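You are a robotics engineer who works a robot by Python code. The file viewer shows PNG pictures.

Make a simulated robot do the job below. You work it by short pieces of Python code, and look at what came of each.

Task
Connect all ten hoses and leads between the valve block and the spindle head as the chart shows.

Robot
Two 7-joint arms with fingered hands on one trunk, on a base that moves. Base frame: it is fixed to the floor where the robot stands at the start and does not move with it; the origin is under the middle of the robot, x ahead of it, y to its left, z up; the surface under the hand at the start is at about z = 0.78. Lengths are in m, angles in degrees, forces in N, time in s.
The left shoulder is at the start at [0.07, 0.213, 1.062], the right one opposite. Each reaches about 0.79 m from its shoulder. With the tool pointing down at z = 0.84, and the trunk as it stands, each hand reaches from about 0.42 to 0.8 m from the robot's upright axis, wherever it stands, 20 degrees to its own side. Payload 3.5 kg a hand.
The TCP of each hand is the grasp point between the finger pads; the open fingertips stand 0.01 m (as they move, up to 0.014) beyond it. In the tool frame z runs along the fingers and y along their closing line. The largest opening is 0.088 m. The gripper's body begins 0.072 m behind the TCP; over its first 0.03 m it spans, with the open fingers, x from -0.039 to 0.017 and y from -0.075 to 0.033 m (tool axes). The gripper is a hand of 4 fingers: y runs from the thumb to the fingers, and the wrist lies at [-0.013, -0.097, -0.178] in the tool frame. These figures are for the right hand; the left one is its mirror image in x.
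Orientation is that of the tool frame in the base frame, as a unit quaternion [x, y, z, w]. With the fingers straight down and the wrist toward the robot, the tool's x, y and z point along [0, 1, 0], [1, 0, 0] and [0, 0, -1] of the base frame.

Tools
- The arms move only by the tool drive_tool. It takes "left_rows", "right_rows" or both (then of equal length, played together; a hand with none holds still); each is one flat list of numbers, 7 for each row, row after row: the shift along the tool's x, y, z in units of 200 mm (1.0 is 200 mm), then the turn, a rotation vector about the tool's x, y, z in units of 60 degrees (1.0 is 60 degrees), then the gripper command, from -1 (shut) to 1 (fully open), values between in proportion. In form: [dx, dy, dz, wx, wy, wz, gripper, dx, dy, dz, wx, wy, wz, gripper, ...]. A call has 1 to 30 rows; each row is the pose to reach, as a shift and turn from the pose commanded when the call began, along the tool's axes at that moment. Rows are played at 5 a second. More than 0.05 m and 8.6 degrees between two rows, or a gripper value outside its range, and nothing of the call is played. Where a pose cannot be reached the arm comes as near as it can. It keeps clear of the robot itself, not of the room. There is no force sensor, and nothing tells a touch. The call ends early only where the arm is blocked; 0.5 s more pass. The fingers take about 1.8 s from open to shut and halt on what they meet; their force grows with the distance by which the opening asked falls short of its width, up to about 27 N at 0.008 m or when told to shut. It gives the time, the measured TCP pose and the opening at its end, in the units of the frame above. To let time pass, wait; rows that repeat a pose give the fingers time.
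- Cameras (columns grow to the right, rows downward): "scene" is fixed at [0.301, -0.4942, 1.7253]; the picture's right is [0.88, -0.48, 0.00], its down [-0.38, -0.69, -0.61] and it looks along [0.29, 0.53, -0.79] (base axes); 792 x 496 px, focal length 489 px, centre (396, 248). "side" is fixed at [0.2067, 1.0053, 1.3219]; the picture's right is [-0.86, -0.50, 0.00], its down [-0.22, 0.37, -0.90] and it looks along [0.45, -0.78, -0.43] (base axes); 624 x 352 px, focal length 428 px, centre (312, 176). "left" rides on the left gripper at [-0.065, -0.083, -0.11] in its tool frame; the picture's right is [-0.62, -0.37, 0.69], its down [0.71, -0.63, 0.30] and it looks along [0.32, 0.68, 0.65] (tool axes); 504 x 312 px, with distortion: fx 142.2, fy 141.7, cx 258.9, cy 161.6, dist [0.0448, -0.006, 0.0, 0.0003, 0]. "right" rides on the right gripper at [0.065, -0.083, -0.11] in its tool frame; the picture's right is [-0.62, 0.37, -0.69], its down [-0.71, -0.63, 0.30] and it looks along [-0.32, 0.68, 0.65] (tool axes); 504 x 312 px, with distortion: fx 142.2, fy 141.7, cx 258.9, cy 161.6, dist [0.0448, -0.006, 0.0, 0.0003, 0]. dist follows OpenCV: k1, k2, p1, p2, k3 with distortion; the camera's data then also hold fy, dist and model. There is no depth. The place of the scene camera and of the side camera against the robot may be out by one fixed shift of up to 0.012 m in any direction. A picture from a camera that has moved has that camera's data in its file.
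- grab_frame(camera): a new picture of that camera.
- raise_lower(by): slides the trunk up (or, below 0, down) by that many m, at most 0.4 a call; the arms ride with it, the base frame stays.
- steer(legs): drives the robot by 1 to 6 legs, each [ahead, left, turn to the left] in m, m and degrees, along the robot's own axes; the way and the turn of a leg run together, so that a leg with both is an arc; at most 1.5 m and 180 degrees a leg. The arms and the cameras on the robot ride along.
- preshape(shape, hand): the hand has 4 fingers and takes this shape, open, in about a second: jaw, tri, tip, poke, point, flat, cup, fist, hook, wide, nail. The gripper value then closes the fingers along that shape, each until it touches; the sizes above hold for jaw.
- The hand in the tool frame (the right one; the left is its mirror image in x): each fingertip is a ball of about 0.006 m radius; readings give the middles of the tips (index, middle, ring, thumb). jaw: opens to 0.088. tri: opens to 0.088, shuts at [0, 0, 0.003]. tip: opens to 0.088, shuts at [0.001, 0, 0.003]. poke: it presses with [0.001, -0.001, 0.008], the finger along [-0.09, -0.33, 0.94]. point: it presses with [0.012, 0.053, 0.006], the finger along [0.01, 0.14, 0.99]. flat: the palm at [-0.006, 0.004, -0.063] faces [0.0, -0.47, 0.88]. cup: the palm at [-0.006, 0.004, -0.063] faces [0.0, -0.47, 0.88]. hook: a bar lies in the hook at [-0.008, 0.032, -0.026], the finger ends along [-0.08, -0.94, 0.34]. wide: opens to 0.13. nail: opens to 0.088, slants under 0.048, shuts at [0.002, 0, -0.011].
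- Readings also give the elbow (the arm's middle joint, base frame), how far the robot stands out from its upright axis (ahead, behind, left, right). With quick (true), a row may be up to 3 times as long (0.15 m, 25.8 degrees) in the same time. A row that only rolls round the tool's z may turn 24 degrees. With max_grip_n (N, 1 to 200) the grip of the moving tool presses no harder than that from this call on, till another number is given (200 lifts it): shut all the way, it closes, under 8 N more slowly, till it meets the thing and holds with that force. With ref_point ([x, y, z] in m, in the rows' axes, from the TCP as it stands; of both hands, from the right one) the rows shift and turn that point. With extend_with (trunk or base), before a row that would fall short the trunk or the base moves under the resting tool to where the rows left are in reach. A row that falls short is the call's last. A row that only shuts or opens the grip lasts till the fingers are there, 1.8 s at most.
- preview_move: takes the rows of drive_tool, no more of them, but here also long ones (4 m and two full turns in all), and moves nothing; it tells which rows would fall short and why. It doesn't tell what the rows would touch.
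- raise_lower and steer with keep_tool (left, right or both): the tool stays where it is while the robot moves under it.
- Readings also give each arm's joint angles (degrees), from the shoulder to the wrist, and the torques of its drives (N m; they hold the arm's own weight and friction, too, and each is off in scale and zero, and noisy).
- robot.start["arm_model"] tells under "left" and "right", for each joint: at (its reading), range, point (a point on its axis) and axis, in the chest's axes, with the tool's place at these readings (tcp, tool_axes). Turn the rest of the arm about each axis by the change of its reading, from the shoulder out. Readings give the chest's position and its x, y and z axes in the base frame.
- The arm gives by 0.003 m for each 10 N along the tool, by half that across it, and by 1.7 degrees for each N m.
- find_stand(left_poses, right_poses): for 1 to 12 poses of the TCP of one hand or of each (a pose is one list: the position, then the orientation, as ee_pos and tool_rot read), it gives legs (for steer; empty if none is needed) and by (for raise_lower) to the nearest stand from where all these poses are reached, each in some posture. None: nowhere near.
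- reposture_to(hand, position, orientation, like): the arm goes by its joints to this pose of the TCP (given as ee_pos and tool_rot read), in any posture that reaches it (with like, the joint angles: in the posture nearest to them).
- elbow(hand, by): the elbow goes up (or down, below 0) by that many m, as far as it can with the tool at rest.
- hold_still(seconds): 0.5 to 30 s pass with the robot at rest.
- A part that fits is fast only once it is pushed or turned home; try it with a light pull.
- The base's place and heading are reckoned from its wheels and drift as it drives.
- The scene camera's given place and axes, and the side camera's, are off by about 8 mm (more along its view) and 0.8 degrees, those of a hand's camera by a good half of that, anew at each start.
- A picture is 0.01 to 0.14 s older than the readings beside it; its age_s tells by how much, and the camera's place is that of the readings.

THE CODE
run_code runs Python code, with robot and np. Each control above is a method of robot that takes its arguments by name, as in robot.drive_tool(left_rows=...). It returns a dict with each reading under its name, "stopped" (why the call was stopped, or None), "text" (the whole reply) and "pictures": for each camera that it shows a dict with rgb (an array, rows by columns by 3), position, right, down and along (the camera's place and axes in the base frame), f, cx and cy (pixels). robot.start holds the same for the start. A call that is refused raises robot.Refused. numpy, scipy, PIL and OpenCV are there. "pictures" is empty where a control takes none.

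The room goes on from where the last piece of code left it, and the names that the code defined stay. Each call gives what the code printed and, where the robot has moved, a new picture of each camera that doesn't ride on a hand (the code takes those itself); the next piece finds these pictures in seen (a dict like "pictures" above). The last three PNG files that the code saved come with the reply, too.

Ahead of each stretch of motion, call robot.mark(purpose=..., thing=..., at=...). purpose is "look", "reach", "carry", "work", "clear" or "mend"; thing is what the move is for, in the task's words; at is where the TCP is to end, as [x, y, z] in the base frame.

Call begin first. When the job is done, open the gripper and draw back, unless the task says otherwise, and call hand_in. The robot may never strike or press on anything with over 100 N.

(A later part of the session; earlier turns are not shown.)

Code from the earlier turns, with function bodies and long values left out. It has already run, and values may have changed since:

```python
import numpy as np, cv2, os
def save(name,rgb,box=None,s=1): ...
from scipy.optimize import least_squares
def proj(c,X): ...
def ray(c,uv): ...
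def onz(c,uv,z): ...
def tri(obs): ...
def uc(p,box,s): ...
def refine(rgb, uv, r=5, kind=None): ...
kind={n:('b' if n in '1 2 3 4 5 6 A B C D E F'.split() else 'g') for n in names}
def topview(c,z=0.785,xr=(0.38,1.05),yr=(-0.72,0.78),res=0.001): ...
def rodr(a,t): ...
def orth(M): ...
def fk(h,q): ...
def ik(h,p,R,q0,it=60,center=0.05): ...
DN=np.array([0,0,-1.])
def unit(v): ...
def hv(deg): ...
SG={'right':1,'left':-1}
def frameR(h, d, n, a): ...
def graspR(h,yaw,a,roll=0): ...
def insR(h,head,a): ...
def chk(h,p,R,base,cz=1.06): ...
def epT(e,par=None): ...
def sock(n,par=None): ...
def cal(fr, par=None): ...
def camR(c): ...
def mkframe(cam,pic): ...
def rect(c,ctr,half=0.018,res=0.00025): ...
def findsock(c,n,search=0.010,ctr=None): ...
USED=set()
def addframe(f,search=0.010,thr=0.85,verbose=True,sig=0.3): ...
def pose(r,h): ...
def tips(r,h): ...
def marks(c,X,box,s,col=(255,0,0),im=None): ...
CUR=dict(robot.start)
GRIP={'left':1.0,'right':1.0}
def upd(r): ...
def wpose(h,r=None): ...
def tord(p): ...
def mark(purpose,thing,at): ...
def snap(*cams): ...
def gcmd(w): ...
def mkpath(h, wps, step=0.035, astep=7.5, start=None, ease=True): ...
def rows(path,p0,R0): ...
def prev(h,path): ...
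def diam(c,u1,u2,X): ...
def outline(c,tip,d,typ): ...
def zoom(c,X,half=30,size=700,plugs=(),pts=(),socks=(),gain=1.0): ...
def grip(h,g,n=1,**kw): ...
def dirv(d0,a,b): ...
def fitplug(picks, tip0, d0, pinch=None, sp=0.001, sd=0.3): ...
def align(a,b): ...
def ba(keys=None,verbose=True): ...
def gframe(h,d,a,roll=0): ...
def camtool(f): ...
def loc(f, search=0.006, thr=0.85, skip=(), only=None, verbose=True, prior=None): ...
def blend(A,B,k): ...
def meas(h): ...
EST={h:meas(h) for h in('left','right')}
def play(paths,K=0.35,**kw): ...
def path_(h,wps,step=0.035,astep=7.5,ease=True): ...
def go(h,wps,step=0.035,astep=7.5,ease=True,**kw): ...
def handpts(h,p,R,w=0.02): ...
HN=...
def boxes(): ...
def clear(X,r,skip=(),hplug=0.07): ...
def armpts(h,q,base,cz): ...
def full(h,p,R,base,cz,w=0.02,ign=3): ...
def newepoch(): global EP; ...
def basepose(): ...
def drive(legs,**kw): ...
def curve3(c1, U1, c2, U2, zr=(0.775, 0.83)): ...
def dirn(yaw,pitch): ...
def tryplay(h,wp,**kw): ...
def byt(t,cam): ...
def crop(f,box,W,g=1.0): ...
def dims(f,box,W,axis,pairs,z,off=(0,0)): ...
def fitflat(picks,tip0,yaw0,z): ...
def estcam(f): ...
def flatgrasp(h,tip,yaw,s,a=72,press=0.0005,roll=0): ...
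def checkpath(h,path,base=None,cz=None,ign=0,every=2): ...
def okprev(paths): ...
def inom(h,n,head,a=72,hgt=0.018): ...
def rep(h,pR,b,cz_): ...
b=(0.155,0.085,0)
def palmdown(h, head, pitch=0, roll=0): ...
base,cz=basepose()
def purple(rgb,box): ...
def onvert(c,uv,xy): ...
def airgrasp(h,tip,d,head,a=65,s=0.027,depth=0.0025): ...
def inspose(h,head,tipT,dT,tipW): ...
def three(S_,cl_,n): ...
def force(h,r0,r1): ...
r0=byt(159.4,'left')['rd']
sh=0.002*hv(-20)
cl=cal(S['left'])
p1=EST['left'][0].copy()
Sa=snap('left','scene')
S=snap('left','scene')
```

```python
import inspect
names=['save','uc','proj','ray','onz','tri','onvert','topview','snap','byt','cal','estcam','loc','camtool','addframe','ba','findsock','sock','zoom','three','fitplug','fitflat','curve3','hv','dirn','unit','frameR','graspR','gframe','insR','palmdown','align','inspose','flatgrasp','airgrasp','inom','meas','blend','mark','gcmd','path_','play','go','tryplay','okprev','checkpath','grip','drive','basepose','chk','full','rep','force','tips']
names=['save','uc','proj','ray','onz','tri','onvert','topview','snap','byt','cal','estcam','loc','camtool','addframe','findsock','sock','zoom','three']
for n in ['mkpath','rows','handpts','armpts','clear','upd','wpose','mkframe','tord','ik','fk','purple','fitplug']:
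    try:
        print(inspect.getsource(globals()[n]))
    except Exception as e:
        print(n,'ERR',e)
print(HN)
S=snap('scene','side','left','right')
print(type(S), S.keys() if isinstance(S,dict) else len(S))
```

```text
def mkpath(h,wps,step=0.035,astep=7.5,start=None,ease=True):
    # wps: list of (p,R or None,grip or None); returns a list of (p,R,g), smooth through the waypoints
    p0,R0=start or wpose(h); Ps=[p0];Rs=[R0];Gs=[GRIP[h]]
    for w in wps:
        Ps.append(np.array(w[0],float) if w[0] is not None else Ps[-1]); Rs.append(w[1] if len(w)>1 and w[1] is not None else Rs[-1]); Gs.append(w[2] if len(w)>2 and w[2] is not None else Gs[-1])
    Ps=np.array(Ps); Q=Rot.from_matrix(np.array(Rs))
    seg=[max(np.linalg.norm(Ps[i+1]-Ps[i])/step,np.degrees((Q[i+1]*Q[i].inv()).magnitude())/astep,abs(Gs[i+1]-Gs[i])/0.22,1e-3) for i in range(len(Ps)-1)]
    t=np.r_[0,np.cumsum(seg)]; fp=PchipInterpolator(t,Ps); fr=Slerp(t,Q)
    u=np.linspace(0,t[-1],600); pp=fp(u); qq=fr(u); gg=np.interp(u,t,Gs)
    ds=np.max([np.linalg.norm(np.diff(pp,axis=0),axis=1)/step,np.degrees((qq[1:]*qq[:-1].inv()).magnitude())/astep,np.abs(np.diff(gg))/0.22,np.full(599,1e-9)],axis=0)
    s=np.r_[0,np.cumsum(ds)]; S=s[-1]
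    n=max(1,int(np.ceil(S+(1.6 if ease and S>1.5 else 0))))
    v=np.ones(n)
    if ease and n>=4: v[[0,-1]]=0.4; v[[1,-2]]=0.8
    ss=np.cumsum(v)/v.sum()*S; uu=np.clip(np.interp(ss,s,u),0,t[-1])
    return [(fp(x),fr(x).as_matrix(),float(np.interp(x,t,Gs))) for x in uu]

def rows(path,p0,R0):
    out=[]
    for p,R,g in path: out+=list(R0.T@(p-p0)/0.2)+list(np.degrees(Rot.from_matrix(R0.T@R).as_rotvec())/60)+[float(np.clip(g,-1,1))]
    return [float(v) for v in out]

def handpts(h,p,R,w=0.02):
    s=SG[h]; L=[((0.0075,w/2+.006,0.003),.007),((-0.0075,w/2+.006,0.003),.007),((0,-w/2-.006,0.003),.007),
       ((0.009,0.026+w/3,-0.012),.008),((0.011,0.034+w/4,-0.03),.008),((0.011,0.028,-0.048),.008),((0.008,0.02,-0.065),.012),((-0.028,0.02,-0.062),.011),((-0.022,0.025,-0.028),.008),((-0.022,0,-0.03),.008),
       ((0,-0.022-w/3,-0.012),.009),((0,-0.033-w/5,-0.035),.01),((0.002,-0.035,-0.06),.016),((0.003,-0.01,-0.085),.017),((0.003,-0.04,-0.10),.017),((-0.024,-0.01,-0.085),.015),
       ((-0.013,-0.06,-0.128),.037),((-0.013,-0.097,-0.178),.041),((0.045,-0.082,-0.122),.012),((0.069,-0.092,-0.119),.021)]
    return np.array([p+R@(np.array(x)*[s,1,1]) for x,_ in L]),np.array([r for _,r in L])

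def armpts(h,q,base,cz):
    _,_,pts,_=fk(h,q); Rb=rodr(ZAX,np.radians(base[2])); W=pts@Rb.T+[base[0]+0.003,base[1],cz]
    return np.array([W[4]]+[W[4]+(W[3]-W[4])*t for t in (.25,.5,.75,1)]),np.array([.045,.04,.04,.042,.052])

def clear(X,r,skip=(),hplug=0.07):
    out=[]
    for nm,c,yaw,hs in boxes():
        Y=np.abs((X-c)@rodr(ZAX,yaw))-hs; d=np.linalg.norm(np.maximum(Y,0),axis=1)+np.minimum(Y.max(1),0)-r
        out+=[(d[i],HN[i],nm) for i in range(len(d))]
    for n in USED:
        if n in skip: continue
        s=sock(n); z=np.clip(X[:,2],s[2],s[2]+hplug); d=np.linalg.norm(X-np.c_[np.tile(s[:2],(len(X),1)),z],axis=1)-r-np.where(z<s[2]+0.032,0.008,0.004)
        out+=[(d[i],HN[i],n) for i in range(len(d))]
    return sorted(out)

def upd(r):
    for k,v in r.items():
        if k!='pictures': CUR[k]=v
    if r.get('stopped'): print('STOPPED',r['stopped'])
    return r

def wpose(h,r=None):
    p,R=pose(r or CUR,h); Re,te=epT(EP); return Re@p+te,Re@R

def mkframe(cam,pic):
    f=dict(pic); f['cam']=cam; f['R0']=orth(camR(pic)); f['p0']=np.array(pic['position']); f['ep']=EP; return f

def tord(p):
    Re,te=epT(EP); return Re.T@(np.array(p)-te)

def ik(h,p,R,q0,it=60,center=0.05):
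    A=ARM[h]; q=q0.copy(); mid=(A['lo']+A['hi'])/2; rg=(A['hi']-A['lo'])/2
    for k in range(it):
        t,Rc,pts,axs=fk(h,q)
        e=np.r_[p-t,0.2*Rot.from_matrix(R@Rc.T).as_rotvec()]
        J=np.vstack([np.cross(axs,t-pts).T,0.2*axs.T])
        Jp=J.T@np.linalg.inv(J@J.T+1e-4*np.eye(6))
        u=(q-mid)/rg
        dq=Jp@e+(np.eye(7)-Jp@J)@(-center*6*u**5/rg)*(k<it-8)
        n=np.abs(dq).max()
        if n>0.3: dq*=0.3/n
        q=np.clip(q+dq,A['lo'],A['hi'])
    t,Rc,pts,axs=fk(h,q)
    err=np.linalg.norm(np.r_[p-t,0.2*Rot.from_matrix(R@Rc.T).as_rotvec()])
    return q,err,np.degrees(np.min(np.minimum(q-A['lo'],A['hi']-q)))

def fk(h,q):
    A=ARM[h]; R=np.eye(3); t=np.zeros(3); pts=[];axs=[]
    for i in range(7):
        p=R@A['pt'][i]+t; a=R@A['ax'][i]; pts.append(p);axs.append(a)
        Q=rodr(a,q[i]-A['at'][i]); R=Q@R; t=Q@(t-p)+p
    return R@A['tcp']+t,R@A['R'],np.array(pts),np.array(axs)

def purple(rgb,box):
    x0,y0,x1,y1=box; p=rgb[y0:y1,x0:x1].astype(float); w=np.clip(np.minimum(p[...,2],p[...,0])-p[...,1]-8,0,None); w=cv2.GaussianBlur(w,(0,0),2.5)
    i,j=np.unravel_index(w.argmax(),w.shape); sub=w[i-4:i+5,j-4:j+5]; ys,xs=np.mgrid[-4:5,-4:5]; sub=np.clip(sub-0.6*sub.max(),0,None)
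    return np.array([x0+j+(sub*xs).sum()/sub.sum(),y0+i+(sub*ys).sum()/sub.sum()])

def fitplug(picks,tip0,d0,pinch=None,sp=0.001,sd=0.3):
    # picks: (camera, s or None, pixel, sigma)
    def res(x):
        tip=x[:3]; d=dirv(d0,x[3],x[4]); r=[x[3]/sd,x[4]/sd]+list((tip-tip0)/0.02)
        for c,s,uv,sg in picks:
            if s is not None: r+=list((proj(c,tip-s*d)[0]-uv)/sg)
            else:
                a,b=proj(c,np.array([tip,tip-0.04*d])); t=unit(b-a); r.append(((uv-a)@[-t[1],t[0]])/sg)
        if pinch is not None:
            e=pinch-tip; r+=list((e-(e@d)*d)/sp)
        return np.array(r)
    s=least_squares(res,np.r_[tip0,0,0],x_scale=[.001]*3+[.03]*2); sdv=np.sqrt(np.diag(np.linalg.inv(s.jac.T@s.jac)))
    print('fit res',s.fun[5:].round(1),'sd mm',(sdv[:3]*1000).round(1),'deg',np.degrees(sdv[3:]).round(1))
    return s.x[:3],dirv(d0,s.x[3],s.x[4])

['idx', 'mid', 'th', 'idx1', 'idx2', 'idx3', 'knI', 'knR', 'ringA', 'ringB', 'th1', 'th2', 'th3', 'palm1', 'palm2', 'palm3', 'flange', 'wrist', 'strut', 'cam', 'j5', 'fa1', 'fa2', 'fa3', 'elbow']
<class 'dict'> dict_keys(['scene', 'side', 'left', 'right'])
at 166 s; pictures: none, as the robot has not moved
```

```python
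save('a.png',S['scene']['rgb'],s=2); save('b.png',S['side']['rgb'],s=2.5)
save('c.png',np.vstack([S['left']['rgb'],S['right']['rgb']]),s=2)
print(EST, GRIP, CUR['left_joint angles'], CUR['right_joint angles'])
print(CUR['text'])
```

```text
{'left': (array([0.7362, 0.2693, 0.8801]), array([[ 0.2924, -0.8452,  0.4473],
       [-0.3752, -0.5317, -0.7593],
       [ 0.8796,  0.0542, -0.4726]])), 'right': (array([0.6681, 0.2698, 1.3668]), array([[-0.472 ,  0.0382,  0.8808],
       [ 0.8646, -0.1752,  0.4709],
       [ 0.1723,  0.9838,  0.0496]]))} {'left': -1.0, 'right': -1.0} [84.2, 34.3, 66.1, 30.0, -18.8, -98.4, -162.2] [137.2, -12.0, 74.3, 70.0, 10.5, 64.4, -37.0]
time_s: 165.9
left_ee_pos: [0.7344, 0.2694, 0.8765]
left_tool_rot: [0.761, -0.401, 0.433, 0.268]
left_opening: 0.0054
left_shape: tri
left_fingertips: [[-0.005, 0.0068, 0.0033], [0.0057, 0.0073, 0.0029], [0.0212, -0.003, -0.0542], [0.0018, -0.0122, 0.002]]
left_joint angles: [84.2, 34.3, 66.1, 30.0, -18.8, -98.4, -162.2]
left_joint torques: [14.35, 0.25, 5.11, -2.73, -0.97, 0.56, -0.18]
left_elbow: [0.4548, 0.395, 1.0232]
right_ee_pos: [0.667, 0.2672, 1.3673]
right_tool_rot: [0.404, 0.559, 0.651, 0.317]
right_opening: 0.0018
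right_shape: tri
right_fingertips: [[0.0092, 0.0088, 0.0044], [-0.0077, 0.0052, 0.003], [-0.0213, -0.003, -0.0546], [0.0011, -0.0111, 0.0028]]
right_joint angles: [137.2, -12.0, 74.3, 70.0, 10.5, 64.4, -37.0]
right_joint torques: [9.78, 8.65, 4.29, -4.53, -0.69, 0.41, -0.05]
right_elbow: [0.3941, -0.0852, 1.2675]
left joints allow a turn about the tool's z of: [60.0, -290.0]
trunk travel left (down, up): [-0.626, 0.214]
robot x, y, heading: [0.1285, 0.0388, 0.0]
stands out: [0.653, 0.265, 0.463, 0.273]
chest position: [0.1325, 0.0422, 1.0652]
chest axes: [[1.0, -0.0011, -0.0038], [0.0011, 1.0, -0.0025], [0.0038, 0.0025, 1.0]]
at 166 s; pictures: a.png, b.png, c.png
```

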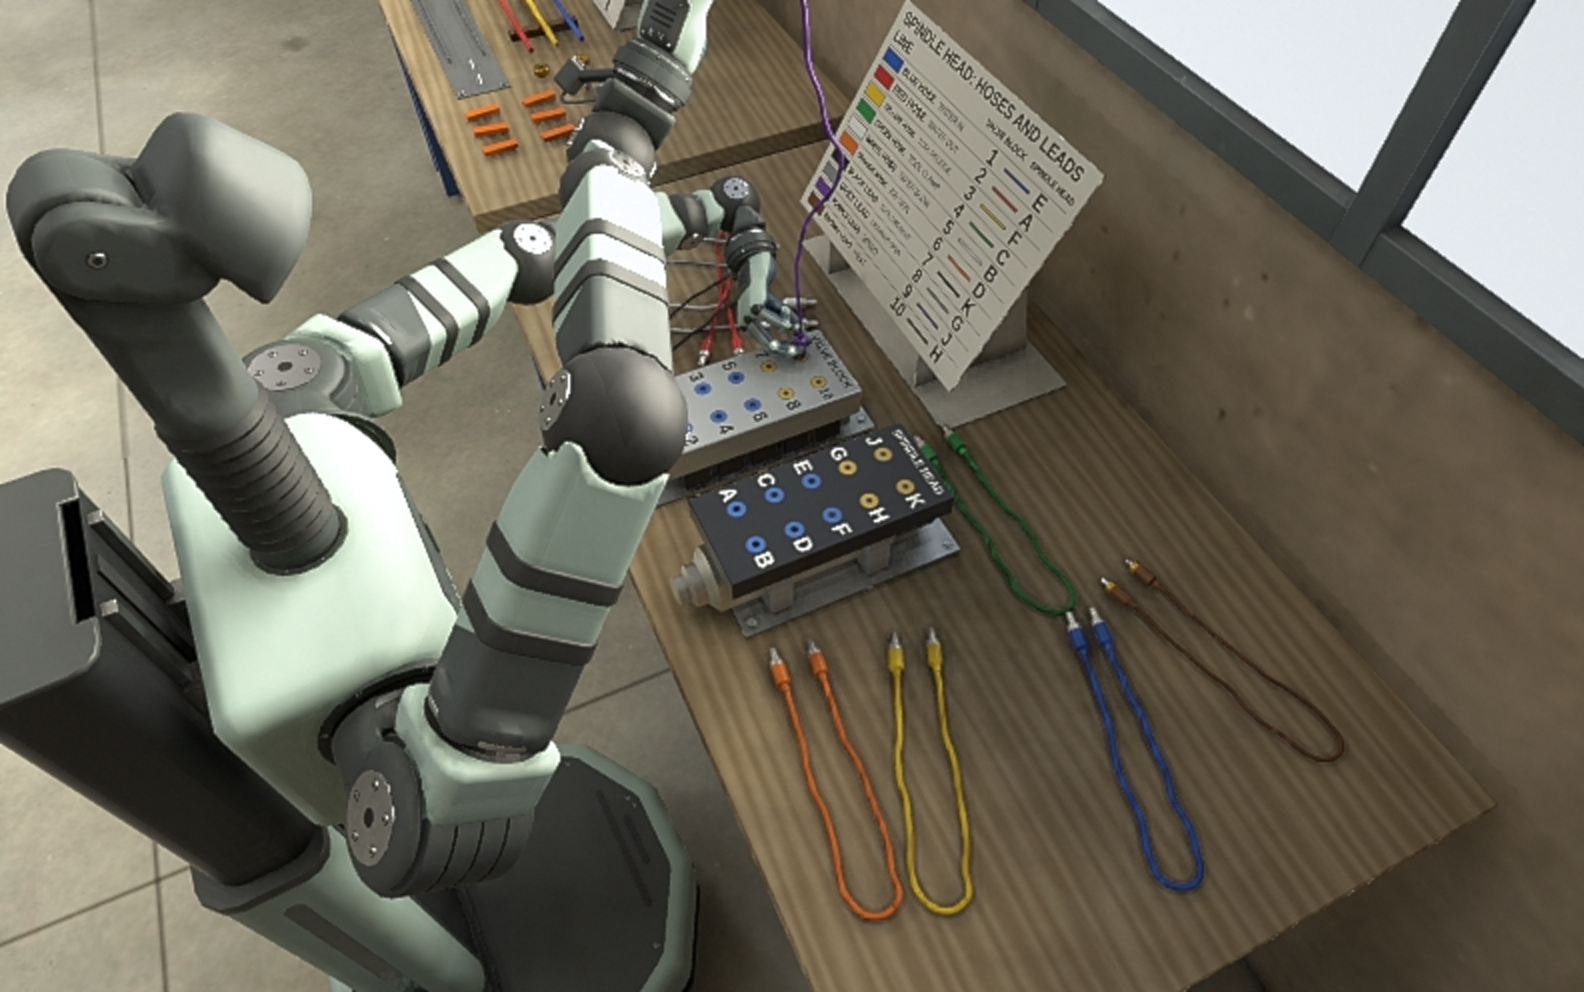

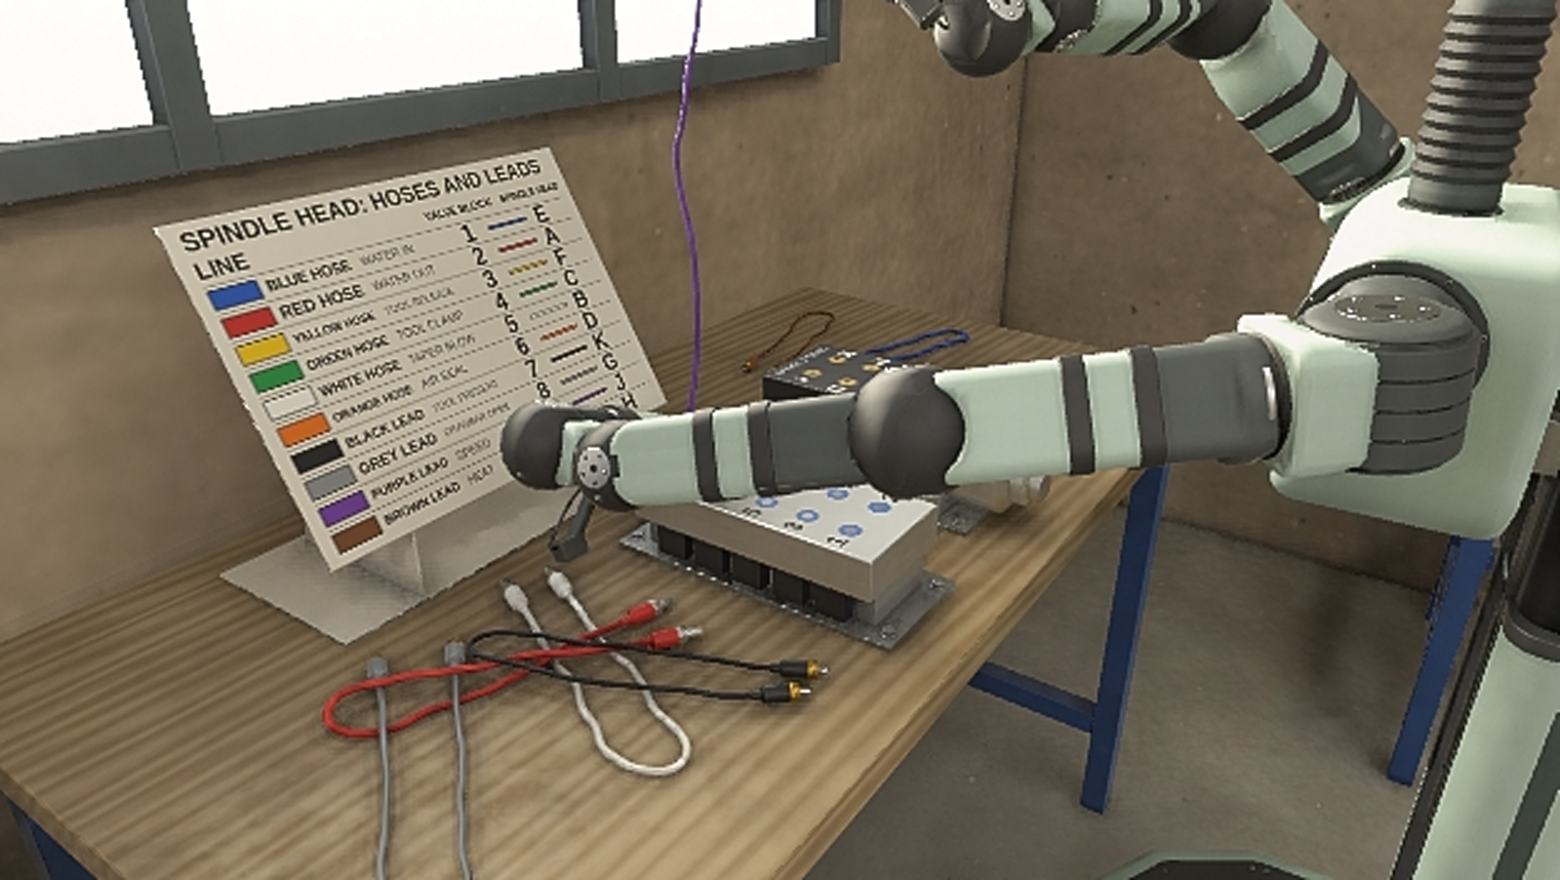

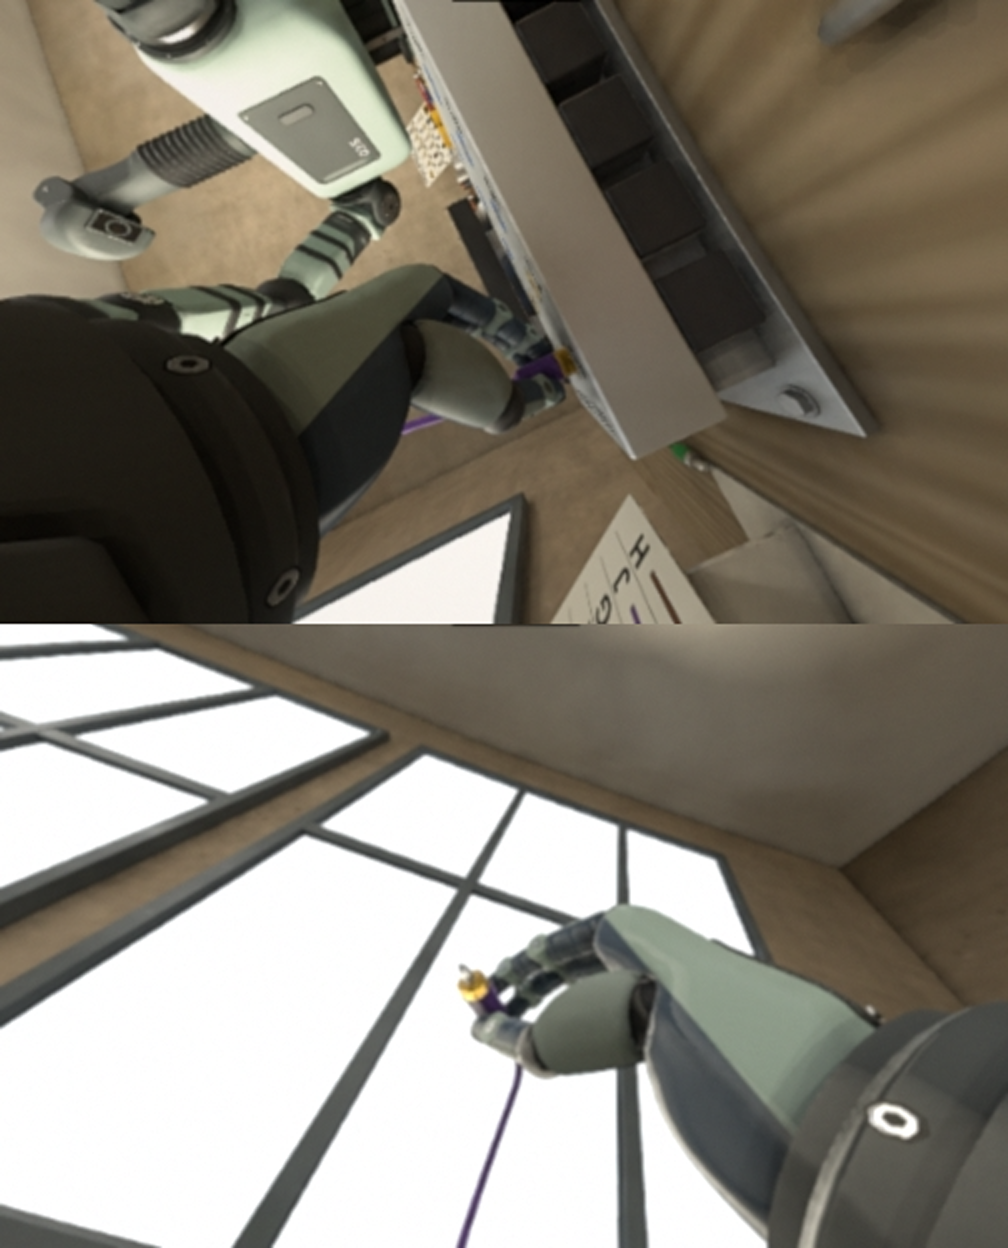

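```python
USED.add('9')
b,cz=basepose(); print(b,cz, sock('9'),sock('J'), SG)
def tipup(h,head,a=115,lean=0):
    # held plug points up (leaning by 'lean' along the heading)
    d=dirn(head,90-lean); n=unit(hv(head)-(hv(head)@d)*d); return frameR(h,d,n,a)
def strandR(h,t,appr,a=90):
    # t: cable direction on the thumb side; appr: wished approach direction
    t=unit(t); n=unit(appr-(appr@t)*t); return frameR(h,t,n,a)
def allpts(h,p,R,b,cz,w=0.03):
    q,e,m=chk(h,p,R,b,cz); X,r=handpts(h,p,R,w); X2,r2=armpts(h,q,b,cz); return np.vstack([X,X2]),np.r_[r,r2],q,e,m
def pair(pl,pr,b,cz):
    A,ra,qa,ea,ma=allpts('left',*pl,b,cz); B,rb,qb,eb,mb=allpts('right',*pr,b,cz)
    D=np.linalg.norm(A[:,None]-B[None],axis=2)-ra[:,None]-rb[None]; i,j=np.unravel_index(D.argmin(),D.shape)
    return 'L m%d e%.3f R m%d e%.3f gap %.3f %s/%s'%(ma,ea,mb,eb,D[i,j],HN[i],HN[j]),np.degrees(qa).round(),np.degrees(qb).round()
for hR in (45,60,75):
  for ap in (dirn(-20,-30),dirn(-45,-30),dirn(-70,-35),dirn(0,-60)):
    pr=(np.array([0.72,-0.04,1.225]),tipup('right',hR)); pl=(np.array([0.727,0.04,1.085]),strandR('left',dirn(-92,52),ap))
    print(hR,ap.round(2),*pair(pl,pr,b,cz))
print('J')
for hd in (15,30,45,60,75):
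    print(hd,rep('right',inom('right','J',hd,65,0.016),b,cz),rep('right',inom('right','J',hd,65,0.045),b,cz),np.degrees(chk('right',*inom('right','J',hd,65,0.016),b,cz)[0]).round())
for ap,t in ((DN,dirn(-90,0)),(dirn(0,-60),dirn(-90,-15)),(dirn(0,-40),dirn(-90,-20)),(dirn(0,-20),dirn(-90,-20))):
    pl=(np.array([0.727,0.10,1.08]),strandR('left',t,ap)); print(*pair(pl,inom('right','J',45,65,0.03),b,cz))
```

```text
Traceback (most recent call last):
  File "code77", line 2, in <module>
    b,cz=basepose(); print(b,cz, sock('9'),sock('J'), SG)
                                 ~~~~^^^^^
  File "code7", line 15, in sock
    par=par or PAR; i=names.index(n); b=par['V'] if i<10 else par['S']; i%=10
                      ~~~~~~~~~~~^^^
ValueError: '9' is not in list
at 166 s; pictures: none, as the robot has not moved
```

```python
names=[str(i) for i in range(1,11)]+list('ABCDEFGHJK')
print(kind)
b,cz=basepose(); print(b,cz, sock('9'),sock('J'), SG)
def tipup(h,head,a=115,lean=0):
    # held plug points up (leaning by 'lean' along the heading)
    d=dirn(head,90-lean); n=unit(hv(head)-(hv(head)@d)*d); return frameR(h,d,n,a)
def strandR(h,t,appr,a=90):
    # t: cable direction on the thumb side; appr: wished approach direction
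    t=unit(t); n=unit(appr-(appr@t)*t); return frameR(h,t,n,a)
def allpts(h,p,R,b,cz,w=0.03):
    q,e,m=chk(h,p,R,b,cz); X,r=handpts(h,p,R,w); X2,r2=armpts(h,q,b,cz); return np.vstack([X,X2]),np.r_[r,r2],q,e,m
def pair(pl,pr,b,cz):
    A,ra,qa,ea,ma=allpts('left',*pl,b,cz); B,rb,qb,eb,mb=allpts('right',*pr,b,cz)
    D=np.linalg.norm(A[:,None]-B[None],axis=2)-ra[:,None]-rb[None]; i,j=np.unravel_index(D.argmin(),D.shape)
    return 'L m%d e%.3f R m%d e%.3f gap %.3f %s/%s'%(ma,ea,mb,eb,D[i,j],HN[i],HN[j]),np.degrees(qa).round(),np.degrees(qb).round()
for hR in (45,60,75):
  for ap in (dirn(-20,-30),dirn(-45,-30),dirn(-70,-35),dirn(0,-60)):
    pr=(np.array([0.72,-0.04,1.225]),tipup('right',hR)); pl=(np.array([0.727,0.04,1.085]),strandR('left',dirn(-92,52),ap))
    print(hR,ap.round(2),*pair(pl,pr,b,cz))
print('J')
for hd in (15,30,45,60,75):
    print(hd,rep('right',inom('right','J',hd,65,0.016),b,cz),rep('right',inom('right','J',hd,65,0.045),b,cz),np.degrees(chk('right',*inom('right','J',hd,65,0.016),b,cz)[0]).round())
for ap,t in ((DN,dirn(-90,0)),(dirn(0,-60),dirn(-90,-15)),(dirn(0,-40),dirn(-90,-20)),(dirn(0,-20),dirn(-90,-20))):
    pl=(np.array([0.727,0.10,1.08]),strandR('left',t,ap)); print(*pair(pl,inom('right','J',45,65,0.03),b,cz))
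```

```text
{'1': 'b', '2': 'b', '3': 'b', '4': 'b', '5': 'b', '6': 'b', '7': 'g', '8': 'g', '9': 'g', '10': 'g', 'A': 'b', 'B': 'b', 'C': 'b', 'D': 'b', 'E': 'b', 'F': 'b', 'G': 'g', 'H': 'g', 'J': 'g', 'K': 'g'}
(np.float64(0.13077310653425997), np.float64(0.04294040708567651), np.float64(-0.04818728404642167)) 1.0652 [0.7376 0.2698 0.8603] [0.7226 0.0602 0.8964] {'right': 1, 'left': -1}
45 [ 0.81 -0.3  -0.5 ] L m9 e0.000 R m20 e0.000 gap 0.099 cam/flange [139. -10.  47. 106.  74.  49.  89.] [150.  28.  65.  99.  57.  12.  52.]
45 [ 0.61 -0.61 -0.5 ] L m33 e0.000 R m20 e0.000 gap 0.098 cam/flange [126.  24.  69. 111.  45.  50.  28.] [150.  28.  65.  99.  57.  12.  52.]
45 [ 0.28 -0.77 -0.57] L m40 e0.000 R m20 e0.000 gap 0.101 cam/th2 [124.  34.  71. 103.  31.  19.   8.] [150.  28.  65.  99.  57.  12.  52.]
45 [ 0.5   0.   -0.87] L m31 e0.000 R m20 e0.000 gap 0.097 cam/flange [127.  19.  67. 111.  53.  54.  38.] [150.  28.  65.  99.  57.  12.  52.]
60 [ 0.81 -0.3  -0.5 ] L m9 e0.000 R m21 e0.000 gap 0.118 cam/flange [139. -10.  47. 106.  74.  49.  89.] [149.  36.  61.  99.  40.   3.  36.]
60 [ 0.61 -0.61 -0.5 ] L m33 e0.000 R m21 e0.000 gap 0.112 cam/th2 [126.  24.  69. 111.  45.  50.  28.] [149.  36.  61.  99.  40.   3.  36.]
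60 [ 0.28 -0.77 -0.57] L m40 e0.000 R m21 e0.000 gap 0.107 cam/th1 [124.  34.  71. 103.  31.  19.   8.] [149.  36.  61.  99.  40.   3.  36.]
60 [ 0.5   0.   -0.87] L m31 e0.000 R m21 e0.000 gap 0.113 cam/th2 [127.  19.  67. 111.  53.  54.  38.] [149.  36.  61.  99.  40.   3.  36.]
75 [ 0.81 -0.3  -0.5 ] L m9 e0.000 R m18 e0.000 gap 0.123 cam/th1 [139. -10.  47. 106.  74.  49.  89.] [151.  37.  49.  94.  19. -12.  27.]
75 [ 0.61 -0.61 -0.5 ] L m33 e0.000 R m18 e0.000 gap 0.116 cam/th1 [126.  24.  69. 111.  45.  50.  28.] [151.  37.  49.  94.  19. -12.  27.]
75 [ 0.28 -0.77 -0.57] L m40 e0.000 R m18 e0.000 gap 0.114 cam/th1 [124.  34.  71. 103.  31.  19.   8.] [151.  37.  49.  94.  19. -12.  27.]
75 [ 0.5   0.   -0.87] L m31 e0.000 R m18 e0.000 gap 0.117 cam/th1 [127.  19.  67. 111.  53.  54.  38.] [151.  37.  49.  94.  19. -12.  27.]
J
15 m32 0.022 th2/spindle m33 0.037 cam/spindle [ 125.    9.   19.  102.  -36.   17. -131.]
30 m34 0.022 th2/spindle m35 0.051 th2/spindle [ 120.   12.   17.   91.  -46.   -4. -135.]
45 m32 0.022 th2/spindle m33 0.051 th2/spindle [ 112.   15.   22.   75.  -51.  -27. -135.]
60 m29 0.022 th2/spindle m30 0.051 th2/spindle [  97.   16.   39.   51.  -54.  -56. -132.]
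75 m18 0.022 th2/spindle m21 0.051 th2/spindle [  85.    8.   67.   26.  -27.  -93. -153.]
L m25 e0.000 R m32 e0.000 gap 0.100 th/knR [142.   3.  48.  71.  55. -27. -18.] [ 113.   15.   22.   76.  -51.  -27. -134.]
L m22 e0.000 R m32 e0.000 gap 0.094 th1/knR [144.   6.  55.  99.  62.  19. -10.] [ 113.   15.   22.   76.  -51.  -27. -134.]
L m18 e0.000 R m32 e0.000 gap 0.089 th1/knR [141.   4.  52. 111.  66.  49.  -1.] [ 113.   15.   22.   76.  -51.  -27. -134.]
L m27 e0.000 R m32 e0.000 gap 0.064 cam/knR [129.  16.  52. 116.  45.  84. -27.] [ 113.   15.   22.   76.  -51.  -27. -134.]
at 166 s; pictures: none, as the robot has not moved
```

```python
pL,RL=EST['left']; back=-unit(RL[:,2]*[1,1,0])
Rg=strandR('left',dirn(-92,52),dirn(-55,-33)); pg=np.array([0.727,0.04,1.085]); pre=pg-0.07*Rg[:,2]
# half-way roll through palm-down
Rm=palmdown('left',-50,-28,0)
pa=path_('left',[(pL+0.035*back+[0,0,0.012],RL,gcmd(0.036)),(pL+0.06*back+[-0.01,0,0.06],RL,None),(np.array([0.665,0.25,1.07]),Rm,None),(pre,Rg,gcmd(0.045))],astep=8.2)
pR,RR=EST['right']; RT=tipup('right',60)
pb=path_('right',[(np.array([0.70,0.12,1.33]),blend((pR,RR),(pR,RT),0.5)[1],None),(np.array([0.72,-0.04,1.215]),RT,None)],step=0.022,astep=6)
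print(len(pa),len(pb)); 
pb=[(pR,RR,-1.0)]*max(6,len(pa)-len(pb)-3)+pb
checkpath('left',pa,ign=11); checkpath('right',pb)
n=max(len(pa),len(pb)); 
for i in range(0,n,3):
    A=pa[min(i,len(pa)-1)];B=pb[min(i,len(pb)-1)]; bo=sock('9')+[0,0,0.04]; u=unit(B[0]-bo); X,r=handpts('left',A[0],A[1],0.04); e=X-bo; dd=np.linalg.norm(e-np.outer(e@u,u),axis=1)-r
    print(i,A[0].round(3),B[0].round(3),'len %.3f'%np.linalg.norm(B[0]-bo),'line gap %.3f'%dd.min(),pair(A[:2],B[:2],b,cz)[0])
print(okprev({'left':pa,'right':pb}))
```

```text
27 18
left rows 27 min margin 12 ikerr 0.000 closest 0.027 ('th2', 'valve', 0)
right rows 24 min margin 3 ikerr 0.000 closest 0.205 ('mid', 'chart', 20)
0 [0.736 0.271 0.88 ] [0.668 0.27  1.367] len 0.472 line gap 0.009 L m12 e0.000 R m11 e0.000 gap 0.217 elbow/cam
3 [0.723 0.293 0.888] [0.668 0.27  1.367] len 0.472 line gap 0.027 L m12 e0.000 R m11 e0.000 gap 0.223 elbow/cam
6 [0.692 0.321 0.951] [0.67  0.261 1.366] len 0.471 line gap 0.055 L m14 e0.000 R m12 e0.000 gap 0.241 elbow/cam
9 [0.679 0.312 0.995] [0.684 0.203 1.356] len 0.464 line gap 0.059 L m31 e0.000 R m21 e0.000 gap 0.283 knR/cam
12 [0.67  0.293 1.029] [0.696 0.141 1.338] len 0.458 line gap 0.065 L m41 e0.000 R m29 e0.000 gap 0.272 idx2/th1
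15 [0.666 0.268 1.055] [0.706 0.082 1.312] len 0.454 line gap 0.072 L m42 e0.000 R m26 e0.000 gap 0.247 idx2/th1
18 [0.666 0.237 1.079] [0.713 0.027 1.277] len 0.448 line gap 0.081 L m27 e0.000 R m25 e0.000 gap 0.230 idx1/th
21 [0.673 0.186 1.1  ] [ 0.719 -0.022  1.234] len 0.443 line gap 0.079 L m19 e0.000 R m22 e0.000 gap 0.204 idx1/th
24 [0.687 0.118 1.117] [ 0.72  -0.04   1.215] len 0.442 line gap 0.050 L m21 e0.000 R m21 e0.000 gap 0.153 idx/th
True
at 166 s; pictures: scene, side
```

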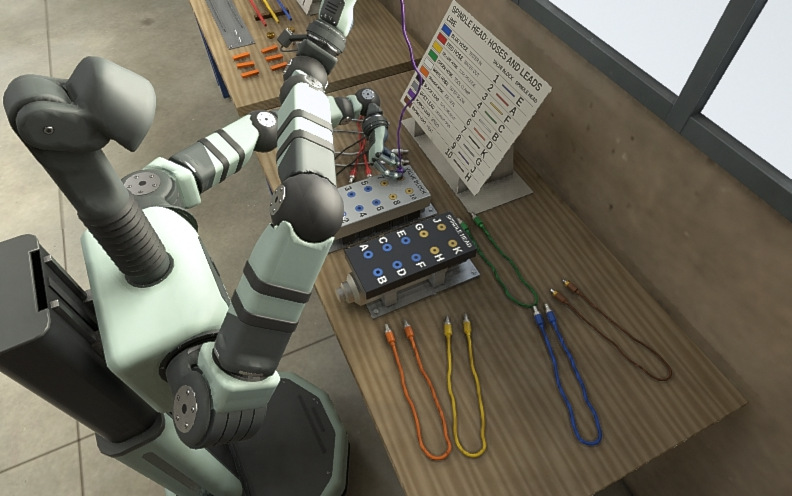

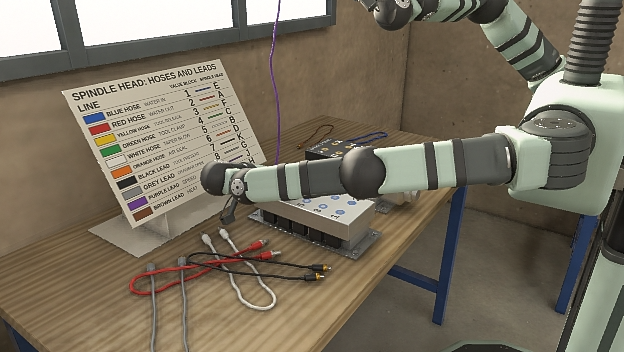

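```python
mark('clear','purple lead at valve socket 9',pL+0.06*back+[0,0,0.05])
grip('left',gcmd(0.034))
EST['left']=blend(EST['left'],meas('left'),0.5); pL,RL=EST['left']
pg=np.array([0.727,0.025,1.095]); pre=pg-0.08*Rg[:,2]
pa=path_('left',[(pL+0.035*back+[0,0,0.012],RL,None),(pL+0.06*back+[-0.01,0,0.06],RL,None),(np.array([0.665,0.25,1.07]),Rm,None),(pre,Rg,gcmd(0.045))],astep=8.2)
pb=path_('right',[(np.array([0.70,0.11,1.34]),blend((pR,RR),(pR,RT),0.5)[1],None),(np.array([0.72,-0.055,1.23]),RT,None)],step=0.022,astep=6)
pb=[(pR,RR,-1.0)]*max(5,len(pa)-len(pb)-3)+pb
if okprev({'left':pa,'right':pb}):
    mark('reach','purple lead, near its free end',pre)
    play({'left':pa,'right':pb})
S=snap()
save('a.png',S['scene']['rgb'],(250,0,600,300),3); save('b.png',S['side']['rgb'],(150,0,500,300),3)
save('c.png',np.vstack([S['left']['rgb'],S['right']['rgb']]),s=2)
```

```text
left open 0.0347 tips [[-0.0071, 0.0233, 0.0027], [0.0005, -0.024, 0.0022]] t 167.5
left at [0.6876 0.0797 1.1357] err mm [-0.9 -1.1 -1.8] deg [-0.2  0.2 -0.1] open 0.0435 q [113  40 103 116  62  35  13] t 173.5
right at [ 0.7191 -0.055   1.2288] err mm [-0.9  0.  -1.2] deg [ 0.2 -0.1 -0.1] open 0.0002 q [115  38 118  93  74  19  17] t 173.5
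at 173 s; pictures: scene, side, a.png, b.png, c.png
```

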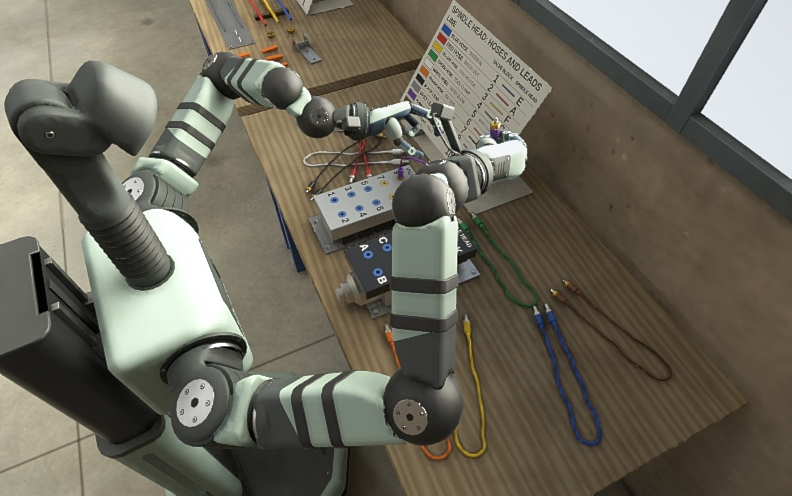

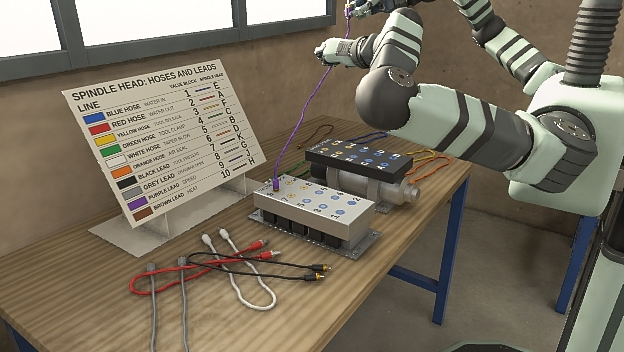

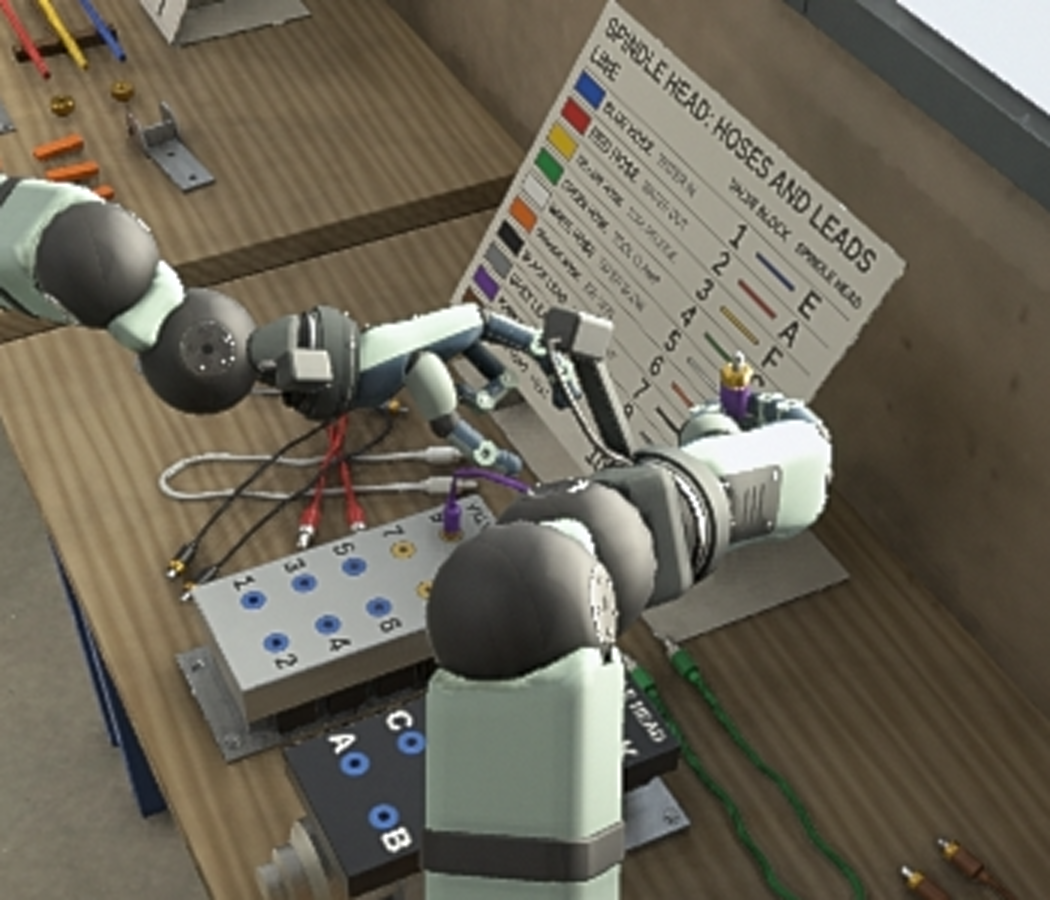

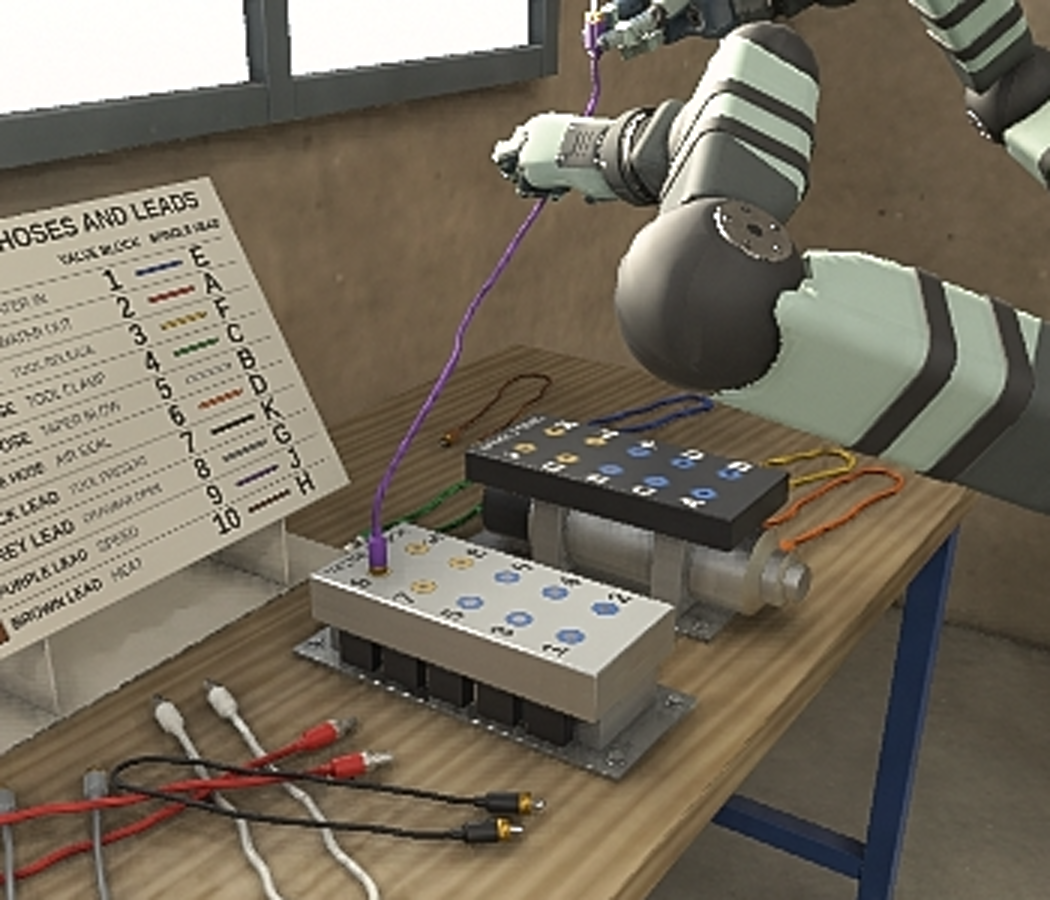

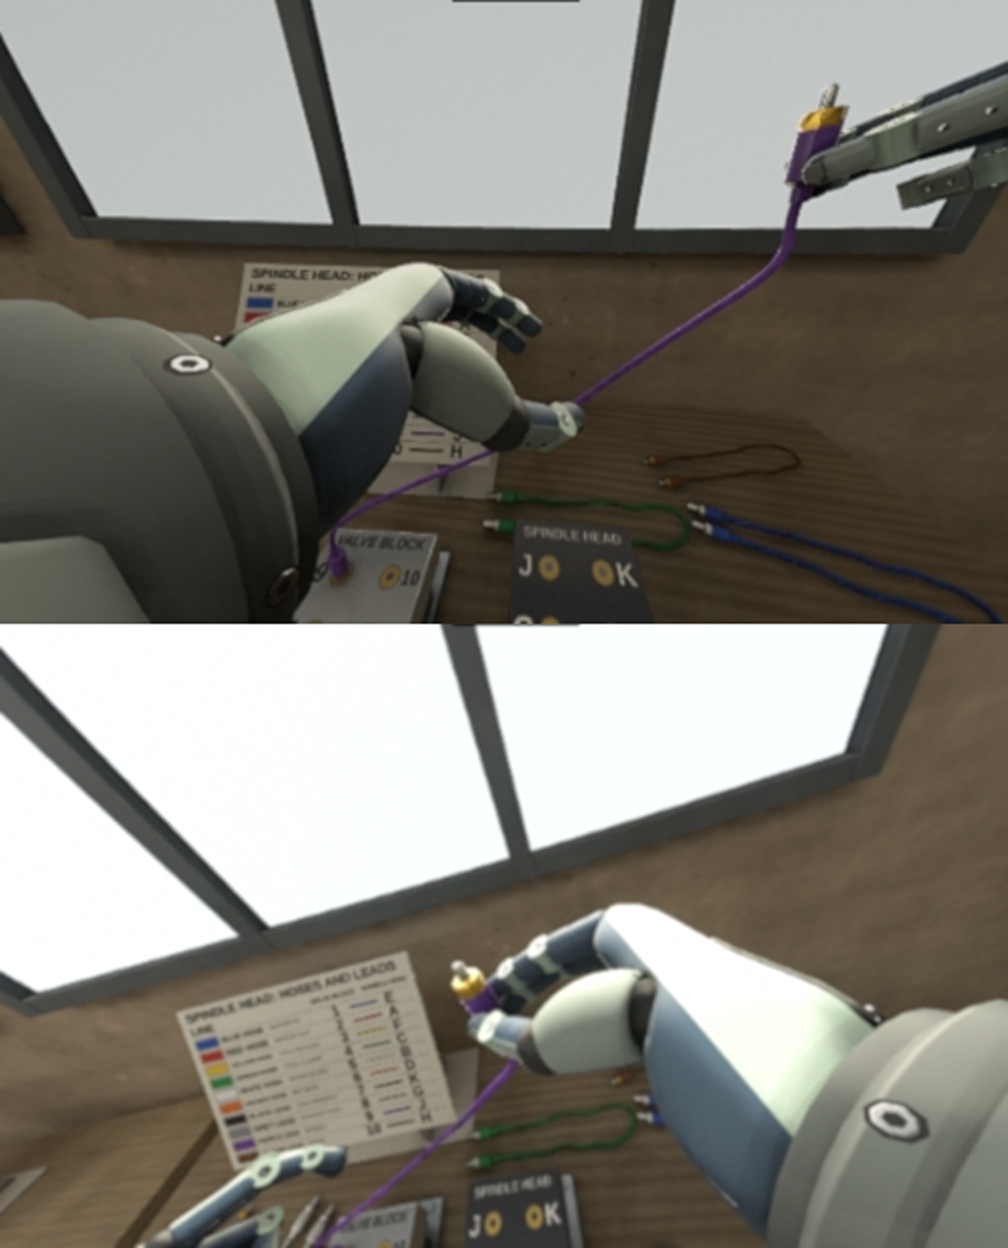

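```python
from scipy.interpolate import CubicSpline
def cable3(sets,P0,n=9,ends=(0.003,0.003),smooth=0.006):
    P0=np.array(P0,float); s=np.r_[0,np.cumsum(np.linalg.norm(np.diff(P0,axis=0),axis=1))]; u=np.linspace(0,1,n)
    K0=np.stack([np.interp(u*s[-1],s,P0[:,k]) for k in range(3)],1); uu=np.linspace(0,1,300); Bm=CubicSpline(u,np.eye(n))(uu)
    def res(x):
        K=x.reshape(n,3); C=Bm@K; r=[]
        for c,U,sg in sets:
            Q=proj(c,C); U=np.array(U,float); i=np.clip(np.linalg.norm(U[:,None]-Q[None],axis=2).argmin(1),1,298); t=Q[i+1]-Q[i-1]; t/=np.linalg.norm(t,axis=1,keepdims=True)
            e=U-Q[i]; r+=list((e[:,0]*t[:,1]-e[:,1]*t[:,0])/sg)
        L=np.linalg.norm(np.diff(K,axis=0),axis=1)
        return np.r_[r,(K[0]-K0[0])/ends[0],(K[-1]-K0[-1])/ends[1],np.diff(L)/0.002,(np.diff(K,2,axis=0)/smooth).ravel()]
    so=least_squares(res,K0.ravel(),x_scale=0.002); m=sum(len(U) for _,U,_ in sets); print('cable res',so.fun[:m].round(1))
    C=Bm@so.x.reshape(n,3); sl=np.r_[0,np.cumsum(np.linalg.norm(np.diff(C,axis=0),axis=1))]
    cov=np.linalg.inv(so.jac.T@so.jac)
    def at(l):
        i=int(np.clip(np.searchsorted(sl,l if l>0 else sl[-1]+l),3,296)); t=unit(C[i+3]-C[i-3]); A=np.kron(Bm[i],np.eye(3)); Pn=np.eye(3)-np.outer(t,t); w,v=np.linalg.eigh(Pn@A@cov@A.T@Pn)
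        return C[i],t,np.sqrt(w[2])*v[:,2]
    return C,sl,at
def U2(L,box=(0,0),s=2,dy=0): return [uc((x,y-dy),box,s) for x,y in L]
cl=estcam(S['left']); cr=estcam(S['right']); cd=cal(S['side']); cs=cal(S['scene'])
sets=[(cl,U2([(590,392),(650,352),(700,318),(750,285),(783,255),(795,210),(490,452),(440,474),(380,500),(345,518)]),0.7),
      (cd,U2([(597,80),(590,112),(541,203),(500,265),(462,330),(452,370),(420,420),(385,485),(377,520)],(150,0),3),0.7),
      (cr,U2([(510,1070),(450,1123),(400,1168),(345,1218)],dy=624),0.8),
      (cs,U2([(455,480),(485,473),(520,487)],(250,0),3),0.8)]
C,sl,at=cable3(sets,[sock('9')+[0,0,0.04],EST['right'][0]-[0,0,0.012]],n=13,ends=(0.002,0.004),smooth=0.012)
print(sl[-1]); 
for l in (-0.1,-0.125,-0.15,-0.175): print(l,[v.round(4) for v in at(l)])
X=at(-0.15)[0]
save('a.png',np.hstack([zoom(cl,X,130,700,pts=list(C[::15])+[X],gain=1.3)[0],zoom(cr,X,130,700,pts=C[::15])[0]]))
```

```text
cable res [-0.6  0.5 -0.4  1.4 -0.2  0.4 -1.7  0.5 -0.3  0.6 -0.4 -0.4 -0.8 -0.9  0.6 -1.5 -0.6 -0.1 -0.1 -1.3  1.6  2.   1.1 -0.1 -0.2 -0. ]
0.4859367316549745
-0.1 [array([ 0.7317, -0.006 ,  1.1318]), array([-0.1068, -0.6019,  0.7914]), array([-0.0058,  0.0039,  0.0022])]
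-0.125 [array([0.7352, 0.0081, 1.1119]), array([-0.2271, -0.5514,  0.8027]), array([-0.0046,  0.0042,  0.0016])]
-0.15 [array([0.7436, 0.0223, 1.0916]), array([-0.3683, -0.5475,  0.7514]), array([-0.0045,  0.0046,  0.0012])]
-0.175 [array([0.7516, 0.0367, 1.0734]), array([-0.2528, -0.6323,  0.7323]), array([-0.0059,  0.0055,  0.0027])]
at 173 s; pictures: a.png
```

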